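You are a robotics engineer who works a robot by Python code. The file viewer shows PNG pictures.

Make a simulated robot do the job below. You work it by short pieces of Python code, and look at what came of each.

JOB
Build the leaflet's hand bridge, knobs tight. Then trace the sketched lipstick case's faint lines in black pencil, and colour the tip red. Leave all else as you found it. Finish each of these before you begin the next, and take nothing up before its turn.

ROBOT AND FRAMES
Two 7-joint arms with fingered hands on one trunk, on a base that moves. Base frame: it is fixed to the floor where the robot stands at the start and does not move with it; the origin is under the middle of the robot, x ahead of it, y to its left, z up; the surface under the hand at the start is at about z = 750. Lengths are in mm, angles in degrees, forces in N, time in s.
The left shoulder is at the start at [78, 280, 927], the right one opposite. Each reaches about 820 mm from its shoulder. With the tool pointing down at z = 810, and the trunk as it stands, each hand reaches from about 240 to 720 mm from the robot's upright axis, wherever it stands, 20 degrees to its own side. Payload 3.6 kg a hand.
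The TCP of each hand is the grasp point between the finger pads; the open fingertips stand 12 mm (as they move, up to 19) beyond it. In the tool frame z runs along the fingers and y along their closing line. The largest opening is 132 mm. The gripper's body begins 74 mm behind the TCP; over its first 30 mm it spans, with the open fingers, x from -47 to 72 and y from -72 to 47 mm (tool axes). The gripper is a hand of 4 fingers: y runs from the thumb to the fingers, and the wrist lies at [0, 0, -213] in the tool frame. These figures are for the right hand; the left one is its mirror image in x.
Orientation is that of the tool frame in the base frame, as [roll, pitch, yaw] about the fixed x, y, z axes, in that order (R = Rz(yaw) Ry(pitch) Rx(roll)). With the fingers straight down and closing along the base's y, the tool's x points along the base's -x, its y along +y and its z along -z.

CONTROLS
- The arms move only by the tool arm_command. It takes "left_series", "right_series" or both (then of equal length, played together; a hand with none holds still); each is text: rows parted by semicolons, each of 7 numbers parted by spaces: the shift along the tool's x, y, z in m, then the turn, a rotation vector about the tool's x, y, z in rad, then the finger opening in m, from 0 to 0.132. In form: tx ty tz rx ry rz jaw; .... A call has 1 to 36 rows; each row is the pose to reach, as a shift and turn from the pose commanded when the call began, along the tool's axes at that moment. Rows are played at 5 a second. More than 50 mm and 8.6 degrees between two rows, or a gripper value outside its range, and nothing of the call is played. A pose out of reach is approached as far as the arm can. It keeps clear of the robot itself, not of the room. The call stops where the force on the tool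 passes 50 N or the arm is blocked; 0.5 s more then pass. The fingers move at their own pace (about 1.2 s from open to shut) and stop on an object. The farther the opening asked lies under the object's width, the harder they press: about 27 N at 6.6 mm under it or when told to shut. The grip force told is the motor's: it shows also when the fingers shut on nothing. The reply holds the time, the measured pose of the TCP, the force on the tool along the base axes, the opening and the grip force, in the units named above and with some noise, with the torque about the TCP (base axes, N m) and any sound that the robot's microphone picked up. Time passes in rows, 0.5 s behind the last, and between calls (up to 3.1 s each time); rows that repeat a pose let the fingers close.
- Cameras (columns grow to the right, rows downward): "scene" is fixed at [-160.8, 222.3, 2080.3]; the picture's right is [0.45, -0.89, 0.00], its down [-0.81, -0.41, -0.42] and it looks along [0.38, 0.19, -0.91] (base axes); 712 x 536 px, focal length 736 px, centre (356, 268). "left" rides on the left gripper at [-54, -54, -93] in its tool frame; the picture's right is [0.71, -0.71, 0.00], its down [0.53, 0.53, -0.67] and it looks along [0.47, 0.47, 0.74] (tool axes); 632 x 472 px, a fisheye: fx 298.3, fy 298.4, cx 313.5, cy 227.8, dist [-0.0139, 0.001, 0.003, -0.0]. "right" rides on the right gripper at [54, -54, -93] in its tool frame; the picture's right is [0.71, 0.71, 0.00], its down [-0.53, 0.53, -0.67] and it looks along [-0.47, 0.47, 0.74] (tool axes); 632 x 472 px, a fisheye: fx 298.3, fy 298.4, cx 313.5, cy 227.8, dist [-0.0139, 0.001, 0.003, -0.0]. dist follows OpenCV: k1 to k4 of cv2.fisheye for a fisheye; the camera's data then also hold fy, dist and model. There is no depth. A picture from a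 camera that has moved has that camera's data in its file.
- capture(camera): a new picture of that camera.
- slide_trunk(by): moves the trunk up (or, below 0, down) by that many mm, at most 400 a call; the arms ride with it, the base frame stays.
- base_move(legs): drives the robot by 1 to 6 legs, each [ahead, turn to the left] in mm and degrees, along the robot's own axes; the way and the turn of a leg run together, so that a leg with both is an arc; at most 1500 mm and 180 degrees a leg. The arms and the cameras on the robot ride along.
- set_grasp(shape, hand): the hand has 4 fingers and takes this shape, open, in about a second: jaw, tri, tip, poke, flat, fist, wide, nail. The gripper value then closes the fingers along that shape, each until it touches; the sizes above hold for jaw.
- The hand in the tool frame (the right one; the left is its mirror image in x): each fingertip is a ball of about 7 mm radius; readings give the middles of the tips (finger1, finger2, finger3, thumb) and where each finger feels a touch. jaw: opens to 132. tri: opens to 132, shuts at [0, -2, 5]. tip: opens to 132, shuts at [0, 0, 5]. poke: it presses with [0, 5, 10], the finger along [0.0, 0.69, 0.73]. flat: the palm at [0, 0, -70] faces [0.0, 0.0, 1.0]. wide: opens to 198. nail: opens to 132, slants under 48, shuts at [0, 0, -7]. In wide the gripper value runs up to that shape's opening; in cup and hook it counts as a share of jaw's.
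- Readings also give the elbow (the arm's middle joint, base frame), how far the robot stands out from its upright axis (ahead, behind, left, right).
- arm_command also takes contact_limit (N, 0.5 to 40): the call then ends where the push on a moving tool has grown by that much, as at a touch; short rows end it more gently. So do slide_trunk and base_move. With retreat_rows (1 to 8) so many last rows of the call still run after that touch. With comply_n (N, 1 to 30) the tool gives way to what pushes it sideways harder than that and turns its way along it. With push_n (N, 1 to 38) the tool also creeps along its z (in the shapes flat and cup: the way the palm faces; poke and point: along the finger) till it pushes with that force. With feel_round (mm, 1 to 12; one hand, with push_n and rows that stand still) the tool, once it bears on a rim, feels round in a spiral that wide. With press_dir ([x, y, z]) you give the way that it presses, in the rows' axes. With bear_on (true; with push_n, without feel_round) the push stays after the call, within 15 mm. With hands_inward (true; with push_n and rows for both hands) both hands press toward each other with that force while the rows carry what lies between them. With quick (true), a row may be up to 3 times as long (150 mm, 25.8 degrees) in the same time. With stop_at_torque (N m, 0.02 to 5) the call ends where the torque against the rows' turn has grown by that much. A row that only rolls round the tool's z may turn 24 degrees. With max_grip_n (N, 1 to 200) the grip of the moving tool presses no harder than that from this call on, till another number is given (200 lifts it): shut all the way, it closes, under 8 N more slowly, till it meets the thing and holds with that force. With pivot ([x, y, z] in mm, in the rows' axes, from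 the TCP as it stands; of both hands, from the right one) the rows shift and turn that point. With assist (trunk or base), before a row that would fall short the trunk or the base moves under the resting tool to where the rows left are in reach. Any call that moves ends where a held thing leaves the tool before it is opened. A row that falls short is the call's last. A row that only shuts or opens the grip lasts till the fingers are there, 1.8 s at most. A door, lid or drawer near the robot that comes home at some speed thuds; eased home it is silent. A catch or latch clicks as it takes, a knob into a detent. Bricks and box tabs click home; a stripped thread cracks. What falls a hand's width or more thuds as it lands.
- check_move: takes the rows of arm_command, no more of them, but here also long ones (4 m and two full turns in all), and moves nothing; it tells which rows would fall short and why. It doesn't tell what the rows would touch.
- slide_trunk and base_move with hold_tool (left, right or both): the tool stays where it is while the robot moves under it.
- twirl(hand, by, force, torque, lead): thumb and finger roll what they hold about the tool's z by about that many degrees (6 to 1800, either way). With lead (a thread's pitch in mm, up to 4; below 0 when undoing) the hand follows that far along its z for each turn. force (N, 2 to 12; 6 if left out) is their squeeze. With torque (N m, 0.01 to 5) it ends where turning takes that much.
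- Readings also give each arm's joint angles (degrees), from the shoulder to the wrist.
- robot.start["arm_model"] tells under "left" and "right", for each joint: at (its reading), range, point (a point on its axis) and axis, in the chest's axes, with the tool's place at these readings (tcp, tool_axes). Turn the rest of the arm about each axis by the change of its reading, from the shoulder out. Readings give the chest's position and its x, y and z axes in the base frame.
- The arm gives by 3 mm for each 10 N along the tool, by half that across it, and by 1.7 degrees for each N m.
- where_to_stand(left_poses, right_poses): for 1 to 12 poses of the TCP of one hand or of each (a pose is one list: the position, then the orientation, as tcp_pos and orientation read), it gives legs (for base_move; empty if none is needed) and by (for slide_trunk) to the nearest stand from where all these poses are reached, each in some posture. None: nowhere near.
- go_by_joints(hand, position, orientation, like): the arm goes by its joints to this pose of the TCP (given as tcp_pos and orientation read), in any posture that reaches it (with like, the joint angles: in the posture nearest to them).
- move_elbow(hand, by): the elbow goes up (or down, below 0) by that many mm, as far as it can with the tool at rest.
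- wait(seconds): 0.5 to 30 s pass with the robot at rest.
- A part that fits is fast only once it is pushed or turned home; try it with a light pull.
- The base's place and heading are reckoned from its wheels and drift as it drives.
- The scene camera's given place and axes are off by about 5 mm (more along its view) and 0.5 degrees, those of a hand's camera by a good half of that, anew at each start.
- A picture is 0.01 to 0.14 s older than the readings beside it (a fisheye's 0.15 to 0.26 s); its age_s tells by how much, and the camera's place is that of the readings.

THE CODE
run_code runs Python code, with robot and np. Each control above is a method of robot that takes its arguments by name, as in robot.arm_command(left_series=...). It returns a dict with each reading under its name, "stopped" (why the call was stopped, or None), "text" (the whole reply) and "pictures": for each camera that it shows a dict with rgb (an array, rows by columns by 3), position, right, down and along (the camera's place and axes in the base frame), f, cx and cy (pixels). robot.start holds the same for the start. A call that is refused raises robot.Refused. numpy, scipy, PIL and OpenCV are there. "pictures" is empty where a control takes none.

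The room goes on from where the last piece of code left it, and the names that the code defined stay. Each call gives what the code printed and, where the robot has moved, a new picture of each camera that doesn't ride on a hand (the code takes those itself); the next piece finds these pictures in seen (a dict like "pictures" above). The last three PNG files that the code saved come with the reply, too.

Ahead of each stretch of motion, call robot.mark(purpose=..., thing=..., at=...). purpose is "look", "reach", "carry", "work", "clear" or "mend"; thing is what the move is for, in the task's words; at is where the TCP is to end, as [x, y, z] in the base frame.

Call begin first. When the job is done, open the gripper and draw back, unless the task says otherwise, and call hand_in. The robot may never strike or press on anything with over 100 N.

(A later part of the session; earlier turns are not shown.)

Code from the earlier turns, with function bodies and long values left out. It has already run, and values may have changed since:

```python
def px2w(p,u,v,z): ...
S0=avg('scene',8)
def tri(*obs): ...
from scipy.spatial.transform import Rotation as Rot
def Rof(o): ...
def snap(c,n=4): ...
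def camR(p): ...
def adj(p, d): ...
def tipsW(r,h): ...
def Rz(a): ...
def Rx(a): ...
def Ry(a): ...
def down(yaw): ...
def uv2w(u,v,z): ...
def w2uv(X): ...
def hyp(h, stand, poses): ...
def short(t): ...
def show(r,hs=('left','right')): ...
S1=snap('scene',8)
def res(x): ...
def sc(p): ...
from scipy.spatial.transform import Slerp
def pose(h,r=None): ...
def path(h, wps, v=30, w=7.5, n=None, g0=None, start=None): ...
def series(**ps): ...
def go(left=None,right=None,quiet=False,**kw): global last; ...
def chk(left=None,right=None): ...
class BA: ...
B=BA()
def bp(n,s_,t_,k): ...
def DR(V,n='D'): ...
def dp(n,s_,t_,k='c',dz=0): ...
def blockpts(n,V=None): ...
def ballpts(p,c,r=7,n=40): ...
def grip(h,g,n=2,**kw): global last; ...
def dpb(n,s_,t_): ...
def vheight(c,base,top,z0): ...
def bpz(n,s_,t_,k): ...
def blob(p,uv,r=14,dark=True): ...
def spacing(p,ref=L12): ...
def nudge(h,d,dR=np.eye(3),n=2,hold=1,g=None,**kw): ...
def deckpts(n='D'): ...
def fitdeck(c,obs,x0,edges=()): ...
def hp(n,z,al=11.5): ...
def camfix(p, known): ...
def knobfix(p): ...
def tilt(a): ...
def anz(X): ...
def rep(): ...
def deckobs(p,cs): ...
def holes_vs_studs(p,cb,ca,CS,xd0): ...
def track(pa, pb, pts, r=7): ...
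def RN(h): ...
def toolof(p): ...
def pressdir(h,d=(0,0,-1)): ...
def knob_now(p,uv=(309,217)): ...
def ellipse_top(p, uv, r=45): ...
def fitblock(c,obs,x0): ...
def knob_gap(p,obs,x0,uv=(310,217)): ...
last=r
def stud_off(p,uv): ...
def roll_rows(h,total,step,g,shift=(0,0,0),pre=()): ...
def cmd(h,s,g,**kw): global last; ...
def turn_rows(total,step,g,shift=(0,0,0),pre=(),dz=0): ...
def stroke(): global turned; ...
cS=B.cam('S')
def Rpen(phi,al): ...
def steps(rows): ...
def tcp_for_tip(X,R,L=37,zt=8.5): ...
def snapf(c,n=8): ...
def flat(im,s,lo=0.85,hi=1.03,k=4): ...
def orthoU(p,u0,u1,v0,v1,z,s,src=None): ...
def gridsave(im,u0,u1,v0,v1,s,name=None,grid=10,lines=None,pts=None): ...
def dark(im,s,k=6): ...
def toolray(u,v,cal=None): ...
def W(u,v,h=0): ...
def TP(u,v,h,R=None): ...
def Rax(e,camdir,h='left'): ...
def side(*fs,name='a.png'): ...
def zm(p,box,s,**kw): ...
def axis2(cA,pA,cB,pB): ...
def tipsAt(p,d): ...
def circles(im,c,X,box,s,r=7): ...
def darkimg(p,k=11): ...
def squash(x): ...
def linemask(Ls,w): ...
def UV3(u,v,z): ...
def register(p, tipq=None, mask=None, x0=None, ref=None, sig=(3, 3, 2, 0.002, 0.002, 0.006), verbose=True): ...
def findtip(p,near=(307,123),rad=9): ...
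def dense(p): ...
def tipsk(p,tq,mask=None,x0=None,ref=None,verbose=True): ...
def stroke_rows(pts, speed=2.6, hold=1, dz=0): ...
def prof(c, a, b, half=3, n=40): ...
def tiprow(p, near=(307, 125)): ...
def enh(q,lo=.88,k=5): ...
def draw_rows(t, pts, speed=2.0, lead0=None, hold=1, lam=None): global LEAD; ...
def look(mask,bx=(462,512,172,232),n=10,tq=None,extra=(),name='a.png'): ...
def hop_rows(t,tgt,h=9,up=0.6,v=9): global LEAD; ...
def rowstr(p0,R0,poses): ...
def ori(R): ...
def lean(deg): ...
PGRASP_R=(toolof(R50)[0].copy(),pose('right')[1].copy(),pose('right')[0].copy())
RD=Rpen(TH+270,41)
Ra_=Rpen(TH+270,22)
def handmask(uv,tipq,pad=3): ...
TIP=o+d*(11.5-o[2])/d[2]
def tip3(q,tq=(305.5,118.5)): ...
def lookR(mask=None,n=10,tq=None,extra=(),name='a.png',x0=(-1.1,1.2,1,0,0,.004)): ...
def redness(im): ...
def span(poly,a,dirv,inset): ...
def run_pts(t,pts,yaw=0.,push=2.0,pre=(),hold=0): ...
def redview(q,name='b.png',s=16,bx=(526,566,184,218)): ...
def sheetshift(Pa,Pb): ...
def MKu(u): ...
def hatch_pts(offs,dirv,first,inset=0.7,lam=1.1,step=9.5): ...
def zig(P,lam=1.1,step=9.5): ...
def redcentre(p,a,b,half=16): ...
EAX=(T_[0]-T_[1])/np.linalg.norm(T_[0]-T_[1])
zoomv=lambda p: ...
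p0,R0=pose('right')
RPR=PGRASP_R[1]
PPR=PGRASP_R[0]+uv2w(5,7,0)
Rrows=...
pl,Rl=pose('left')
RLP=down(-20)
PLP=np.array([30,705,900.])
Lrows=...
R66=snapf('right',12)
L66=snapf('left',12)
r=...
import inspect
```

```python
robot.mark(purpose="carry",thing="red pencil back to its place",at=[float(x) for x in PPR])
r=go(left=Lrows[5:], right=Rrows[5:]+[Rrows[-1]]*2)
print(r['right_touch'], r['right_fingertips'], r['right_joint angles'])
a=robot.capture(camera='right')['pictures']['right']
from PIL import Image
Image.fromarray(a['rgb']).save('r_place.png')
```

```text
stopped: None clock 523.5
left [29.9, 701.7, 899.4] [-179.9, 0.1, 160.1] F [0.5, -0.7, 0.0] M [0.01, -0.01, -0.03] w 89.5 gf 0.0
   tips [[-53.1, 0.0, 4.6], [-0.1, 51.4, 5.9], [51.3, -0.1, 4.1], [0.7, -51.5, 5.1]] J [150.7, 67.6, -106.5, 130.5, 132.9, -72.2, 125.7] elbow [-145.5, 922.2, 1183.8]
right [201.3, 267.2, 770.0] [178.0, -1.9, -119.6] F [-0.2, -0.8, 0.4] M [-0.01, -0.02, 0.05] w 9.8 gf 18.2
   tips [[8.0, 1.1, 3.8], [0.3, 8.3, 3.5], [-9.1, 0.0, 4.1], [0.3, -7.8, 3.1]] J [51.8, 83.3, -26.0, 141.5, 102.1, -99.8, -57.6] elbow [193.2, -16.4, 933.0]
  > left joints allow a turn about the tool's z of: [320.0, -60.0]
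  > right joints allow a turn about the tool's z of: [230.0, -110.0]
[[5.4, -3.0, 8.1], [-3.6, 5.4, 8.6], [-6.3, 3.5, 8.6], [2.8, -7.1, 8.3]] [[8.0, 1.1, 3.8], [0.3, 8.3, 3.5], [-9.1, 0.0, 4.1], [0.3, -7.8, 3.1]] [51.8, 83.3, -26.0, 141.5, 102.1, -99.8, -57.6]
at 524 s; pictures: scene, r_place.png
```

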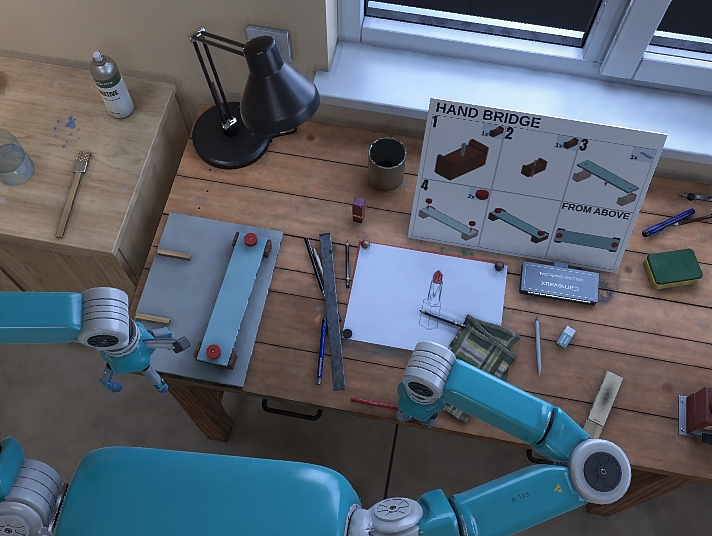

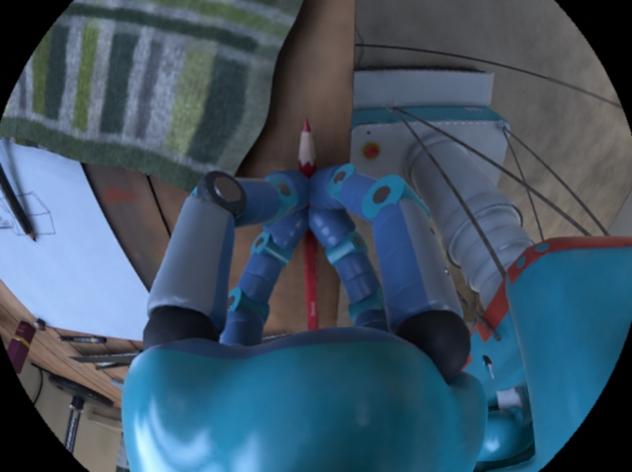

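```python
p,R=pose('right')
rows=[(p+np.array([0,0,-0.9*k]),R,0.0) for k in range(1,11)]
r=go(right=rows,contact_limit=1.0)
print(r['right_touch'])
a=robot.capture(camera='right')['pictures']['right']
Image.fromarray(a['rgb']).save('r_place.png')
```

```text
stopped: stopped in row 10 (right hand): the force on the tool changed by as much as was asked; the commanded pose now lies on the row's line, as far along as the tool got clock 526.0
right [201.1, 266.0, 762.7] [178.1, -2.0, -119.5] F [1.2, 1.9, 1.6] M [-0.02, -0.03, 0.02] w 8.7 gf 18.0
   tips [[8.0, 1.1, 3.8], [0.3, 8.3, 3.5], [-9.1, 0.0, 4.1], [-0.2, -7.9, 5.1]] J [50.8, 83.3, -26.4, 141.6, 100.8, -99.2, -57.9] elbow [192.0, -15.4, 930.2]
  > right joints allow a turn about the tool's z of: [230.0, -110.0]
  > stopped in row 10 (right hand): the force on the tool changed by as much as was asked; the commanded pose now lies on the row's line, as far along as the tool got
[[6.1, -3.3, 7.9], [-3.2, 5.4, 8.0], [-7.1, 2.6, 8.8], [2.9, -7.3, 8.7]]
at 526 s; pictures: scene, r_place.png
```

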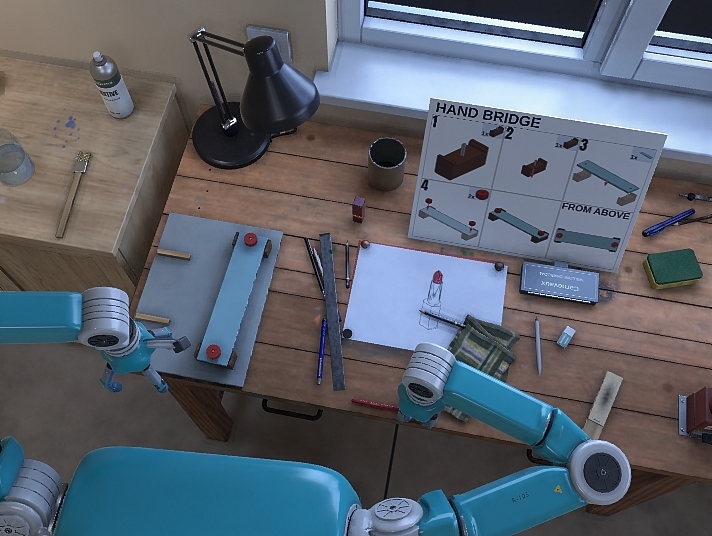

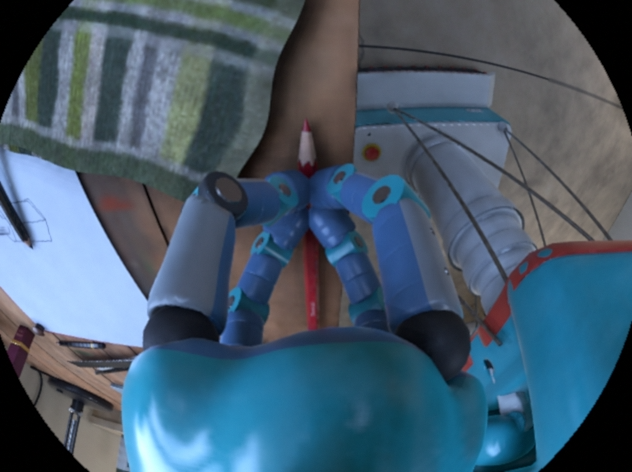

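```python
p,R=pose('right')
robot.mark(purpose="clear",thing="red pencil",at=[float(p[0]),float(p[1]),float(p[2]+80)])
rows=[(p+np.array([0,0,dz]),R,g) for dz,g in ((0,9.),(0.2,13.),(0.4,17.),(0.7,21.),(1.0,26.),(1.5,30.))]
r=go(right=rows)
print(r.get('right_touch'))
a=robot.capture(camera='right')['pictures']['right']
Image.fromarray(a['rgb']).save('r_place.png')
```

```text
stopped: None clock 528.2
right [201.5, 264.7, 764.3] [178.0, -2.0, -119.7] F [0.5, -0.4, 0.1] M [0.01, -0.01, -0.03] w 31.1 gf 0.0
   tips [[21.1, 0.6, 4.7], [-0.4, 21.9, 4.4], [-22.1, 0.4, 4.6], [0.1, -20.7, 4.6]] J [51.0, 83.5, -26.1, 141.6, 101.3, -99.3, -57.9] elbow [192.2, -17.7, 931.2]
  > right joints allow a turn about the tool's z of: [230.0, -110.0]
None
at 528 s; pictures: scene, r_place.png
```

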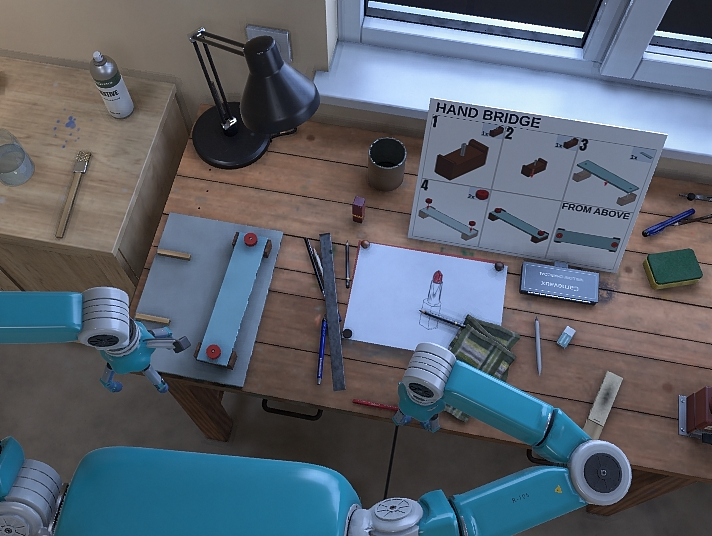

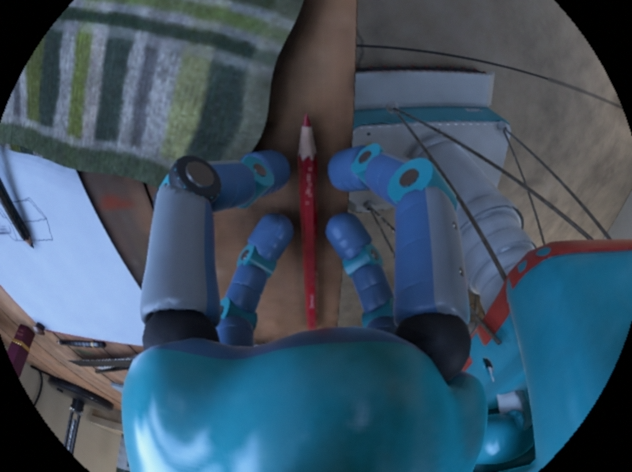

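```python
print(last['robot x, y, heading'],last['chest position'],last['chest axes'])
print(robot.start['right_tcp_pos'],robot.start['right_orientation'])
p,R=pose('right')
print(w2uv(p))
for tgt,yaw in (([225,130,900],None),([230,100,900],None)):
    rows=path('right',[(p+[0,0,25],R,32.),(p+[2,-8,70],R,50.),(np.array(tgt,float),R,90.)])
    print(len(rows),steps(rows))
    print(chk(right=rows))
```

```text
[-202.7, 435.2, 21.9] [-167.3, 450.9, 931.5] [[0.9141, 0.3636, -0.1794], [-0.3696, 0.9292, 0.0], [0.1667, 0.0663, 0.9838]]
[353.4, 32.4, 901.4] [-180.0, 0.0, 179.9]
[267.69 197.51 764.3 ]
9 (np.float64(34.14896260046297), np.float64(0.0))
[9] every row is in reach
None
10 (np.float64(36.082766682498566), np.float64(0.0))
[10] every row is in reach
None
at 528 s; pictures: scene
```

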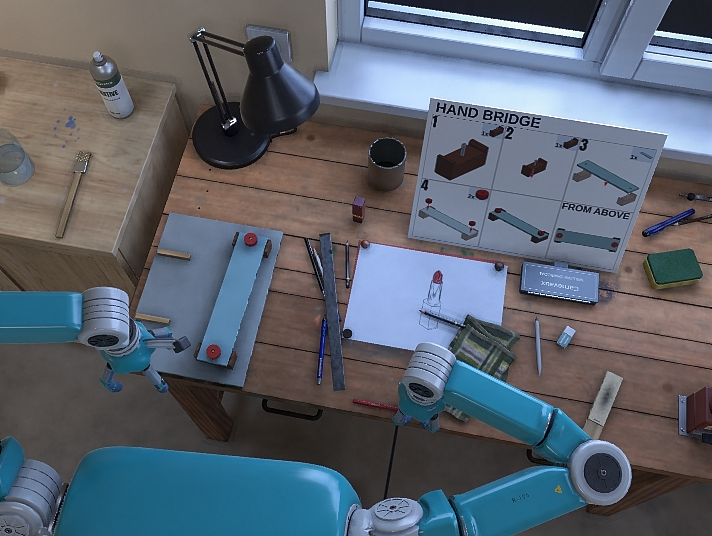

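```python
now=robot.capture(camera='scene')['pictures']['scene']
box=(335,230,545,430)
side(zm(S0,box,4),zm(now,box,4),name='cmp.png')
```

```text
at 528 s; pictures: cmp.png
```

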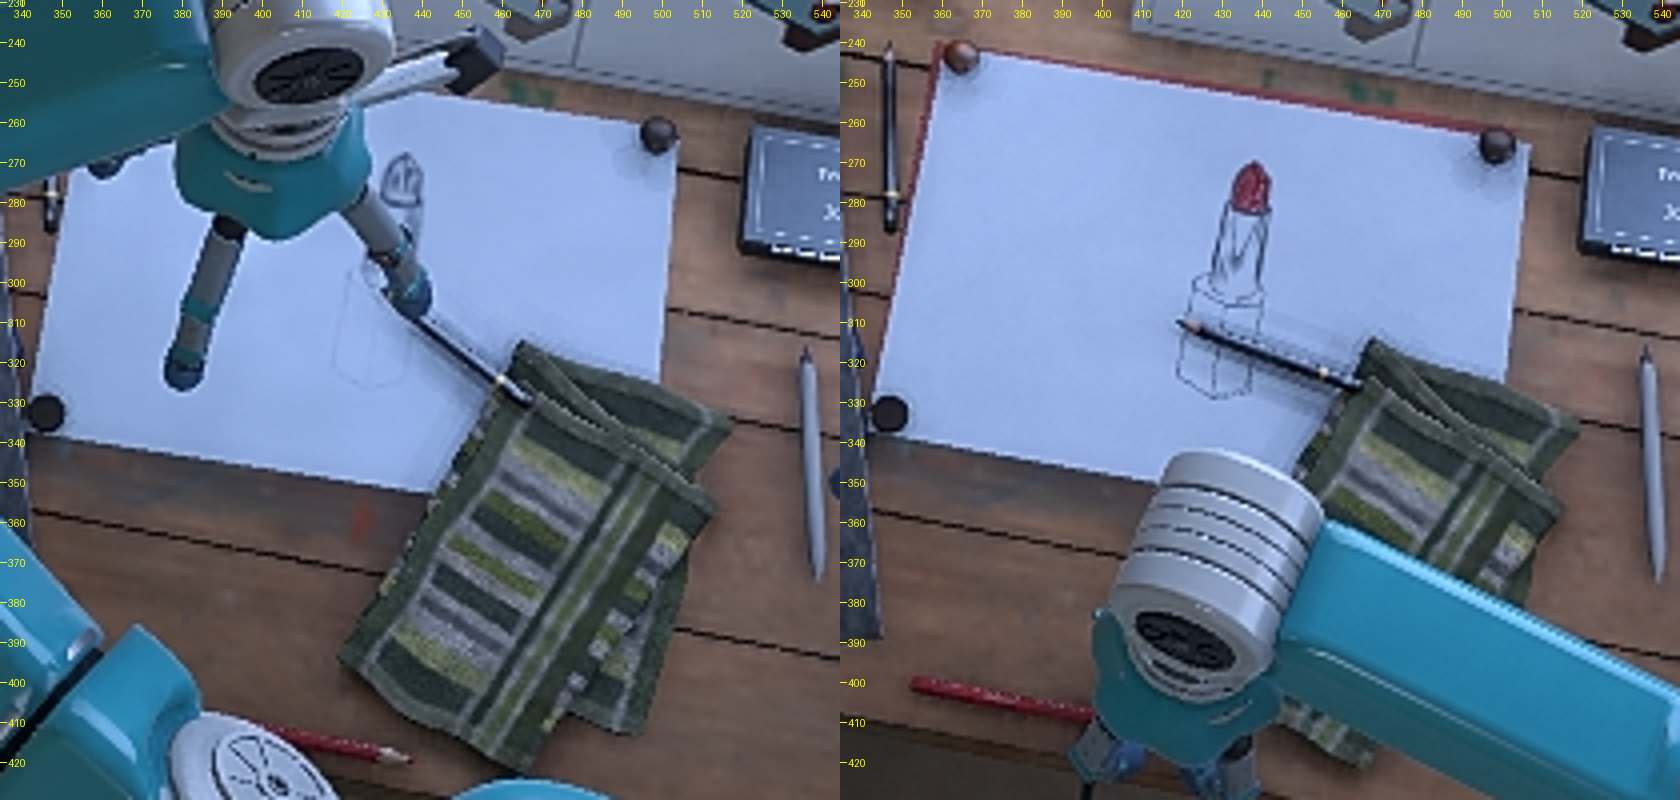

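```python
p,R=pose('right')
tgt=np.array([230.,100.,900.])
robot.mark(purpose="clear",thing="red pencil",at=[float(x) for x in tgt])
rows=path('right',[(p+[0,0,25],R,32.),(p+[2,-8,70],R,50.),(tgt,R,90.)],v=26)
r=go(right=rows)
now=robot.capture(camera='scene')['pictures']['scene']
box=(335,230,545,430)
side(zm(S1,box,4),zm(now,box,4),name='cmp.png')
box=(125,200,345,400)
side(zm(S1,box,4),zm(now,box,4),name='cmp2.png')
```

```text
stopped: None clock 530.9
right [230.3, 103.1, 899.1] [178.0, -1.9, -119.6] F [-0.3, 0.3, -0.2] M [0.01, -0.02, 0.01] w 87.5 gf 0.0
   tips [[51.1, 0.3, 4.1], [0.1, 50.5, 5.4], [-50.6, -0.8, 4.9], [-0.3, -52.4, 5.0]] J [59.7, 135.9, -40.9, 122.9, 129.3, -88.4, -114.0] elbow [-5.3, -47.7, 1116.1]
  > right joints allow a turn about the tool's z of: [290.0, -60.0]
at 531 s; pictures: scene, cmp.png, cmp2.png
```

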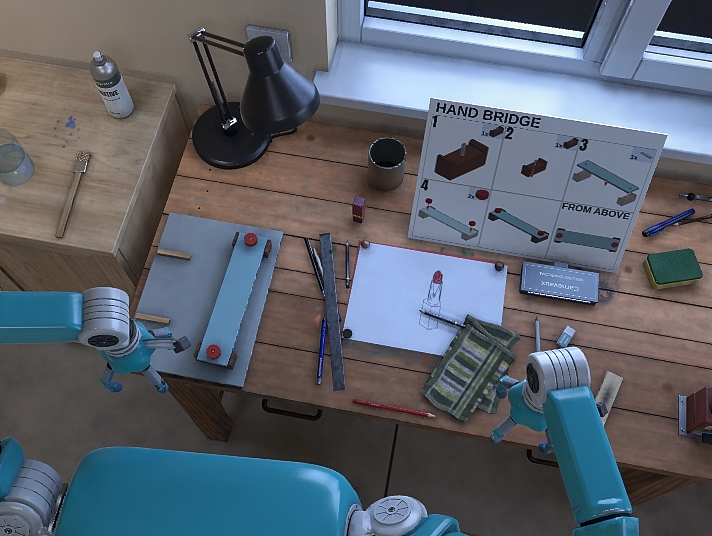

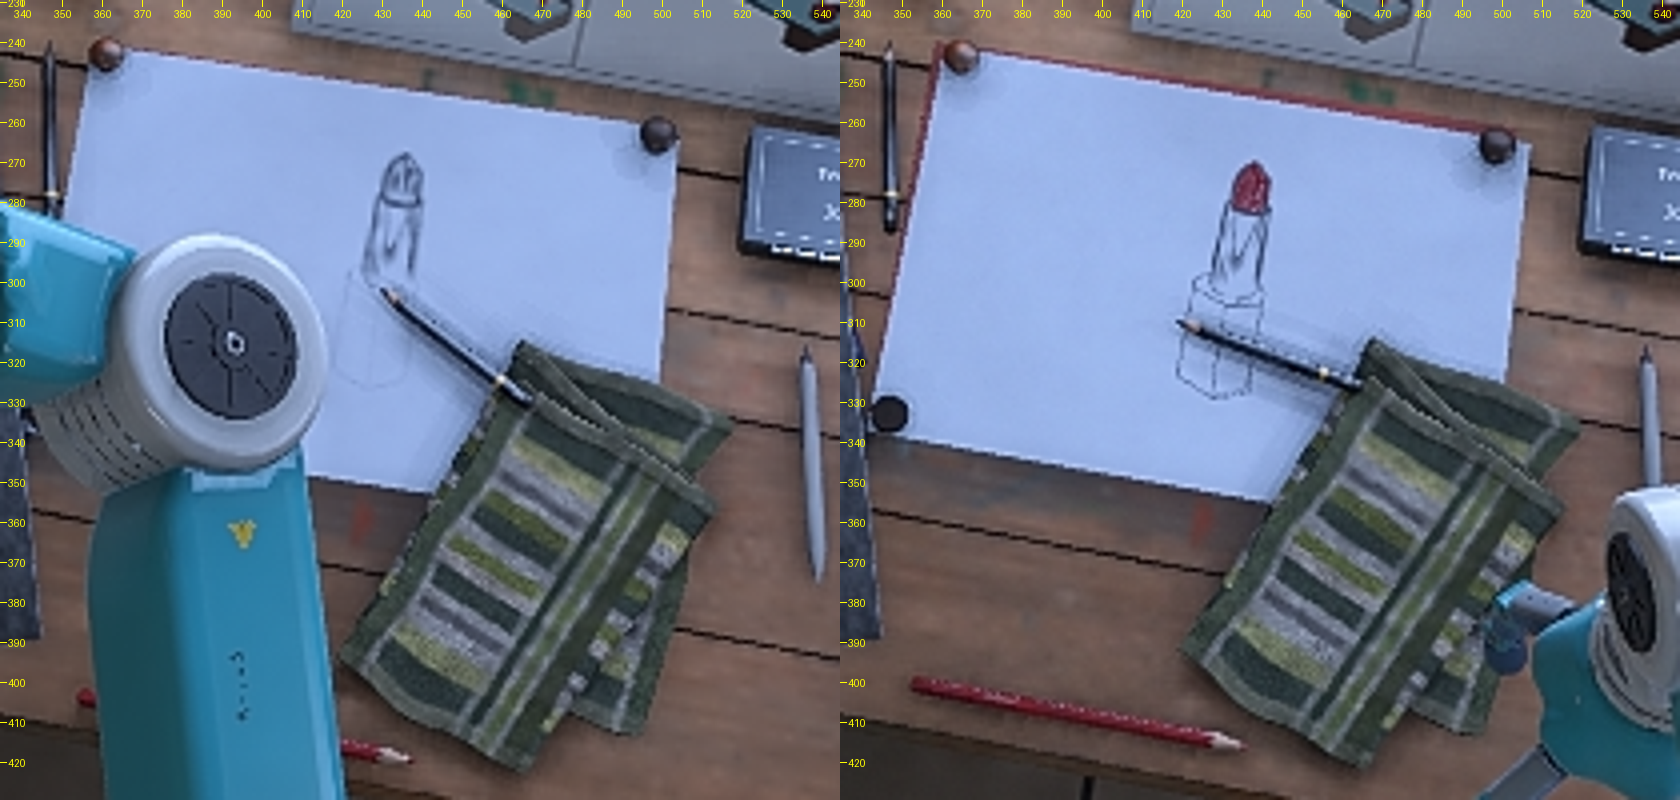

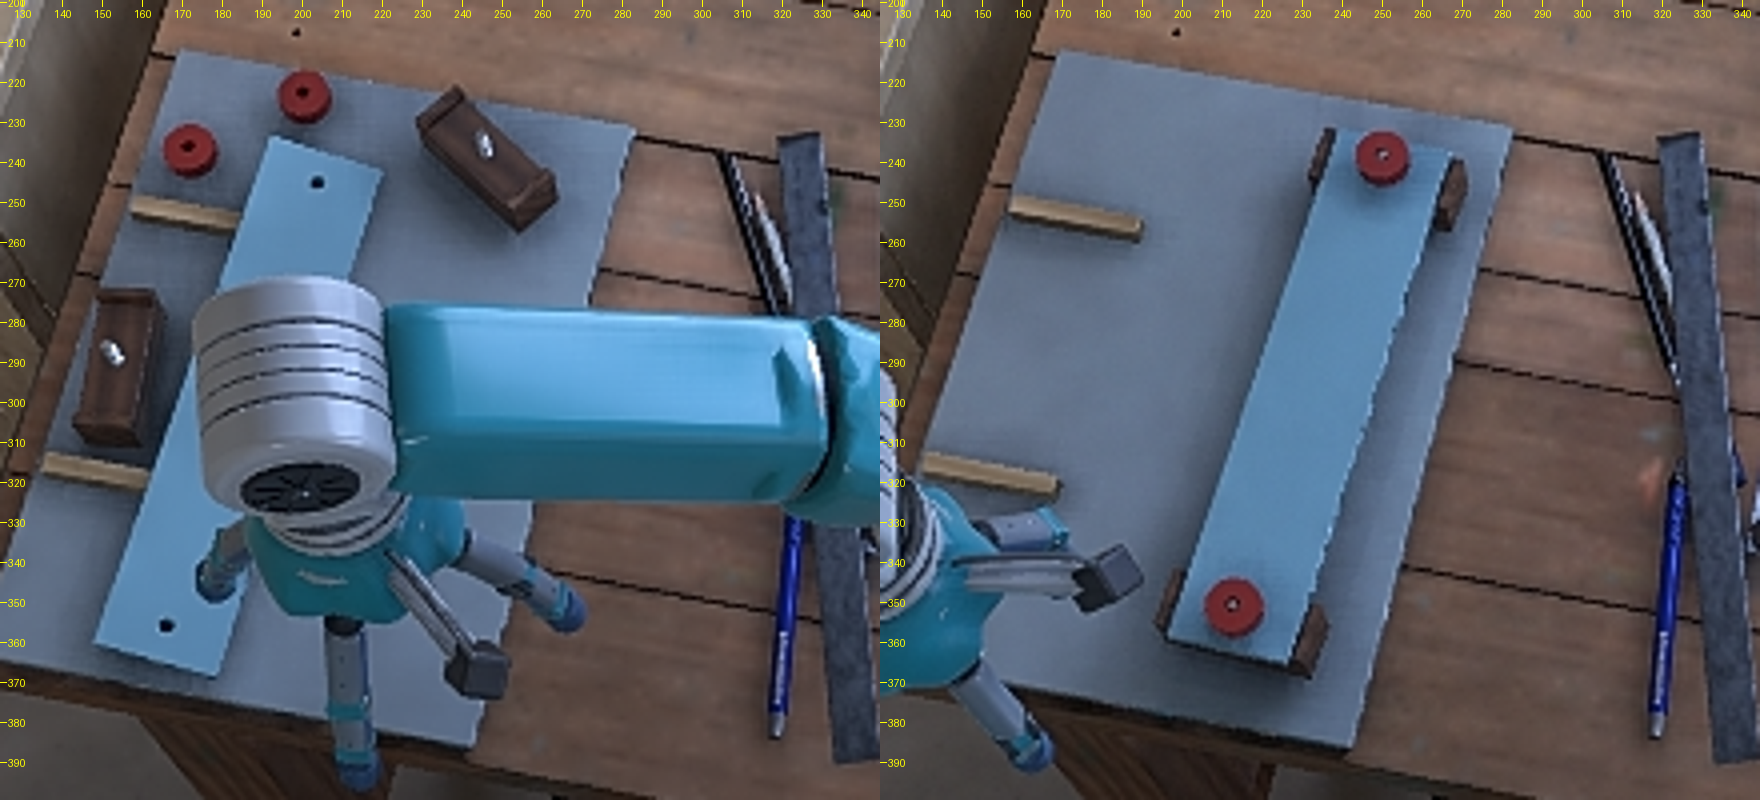

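```python
now=robot.capture(camera='scene')['pictures']['scene']
side(zm(S0,(0,0,712,536),1.3,step=50),zm(now,(0,0,712,536),1.3,step=50),name='cmp.png')
a=S0['rgb'].astype(float); b=now['rgb'].astype(float)
b*=np.median(a.reshape(-1,3),0)/np.median(b.reshape(-1,3),0)
import cv2
d=np.abs(cv2.GaussianBlur(a,(0,0),1)-cv2.GaussianBlur(b,(0,0),1)).max(2)
Image.fromarray(np.clip(d*4,0,255).astype(np.uint8)).resize((1424,1072)).save('diff.png')
for nm,t,e in (('orig',(429.5,301.5),(467.3,329.5)),('now',(418.5,310),(464.5,326.5))):
    A=px2w(cS,*t,755) if False else None
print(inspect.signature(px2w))
```

```text
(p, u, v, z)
at 531 s; pictures: cmp.png, diff.png
```

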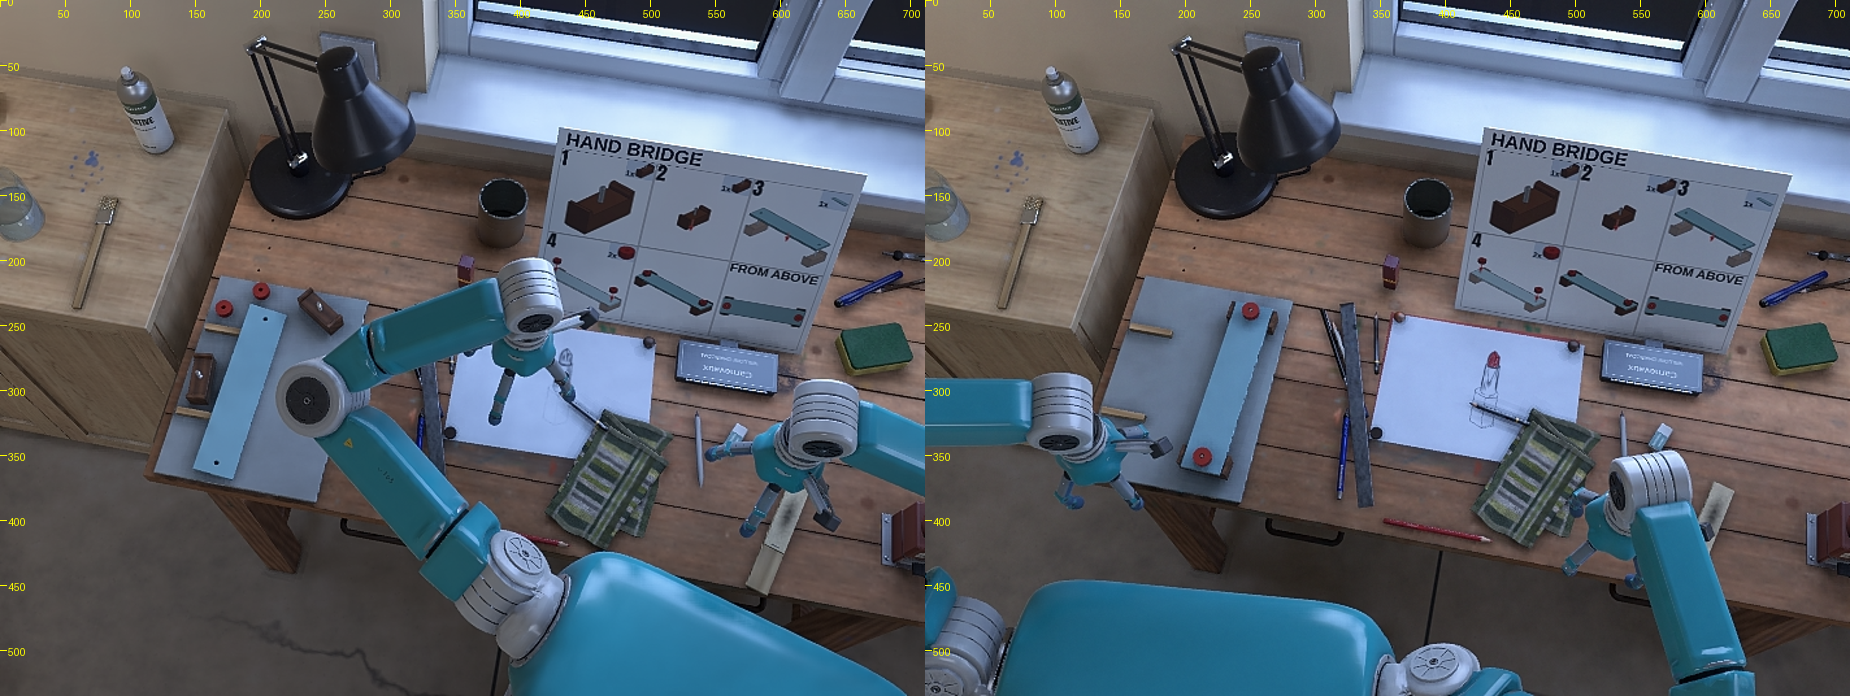

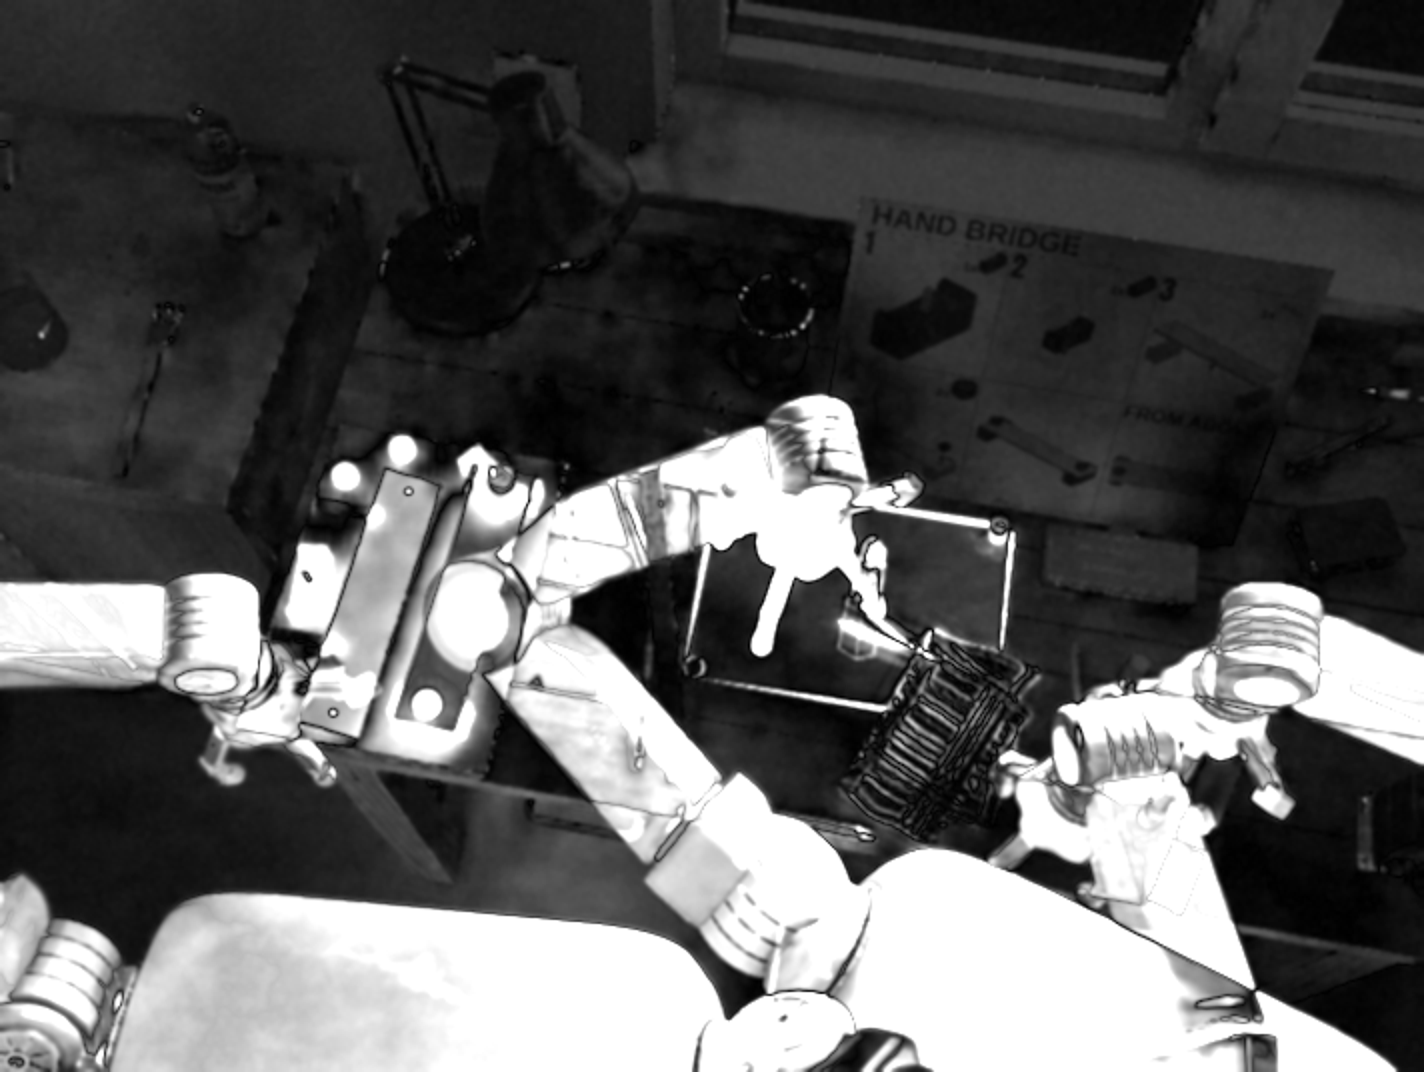

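Request:
hand_in()

```text
Handed in.
```

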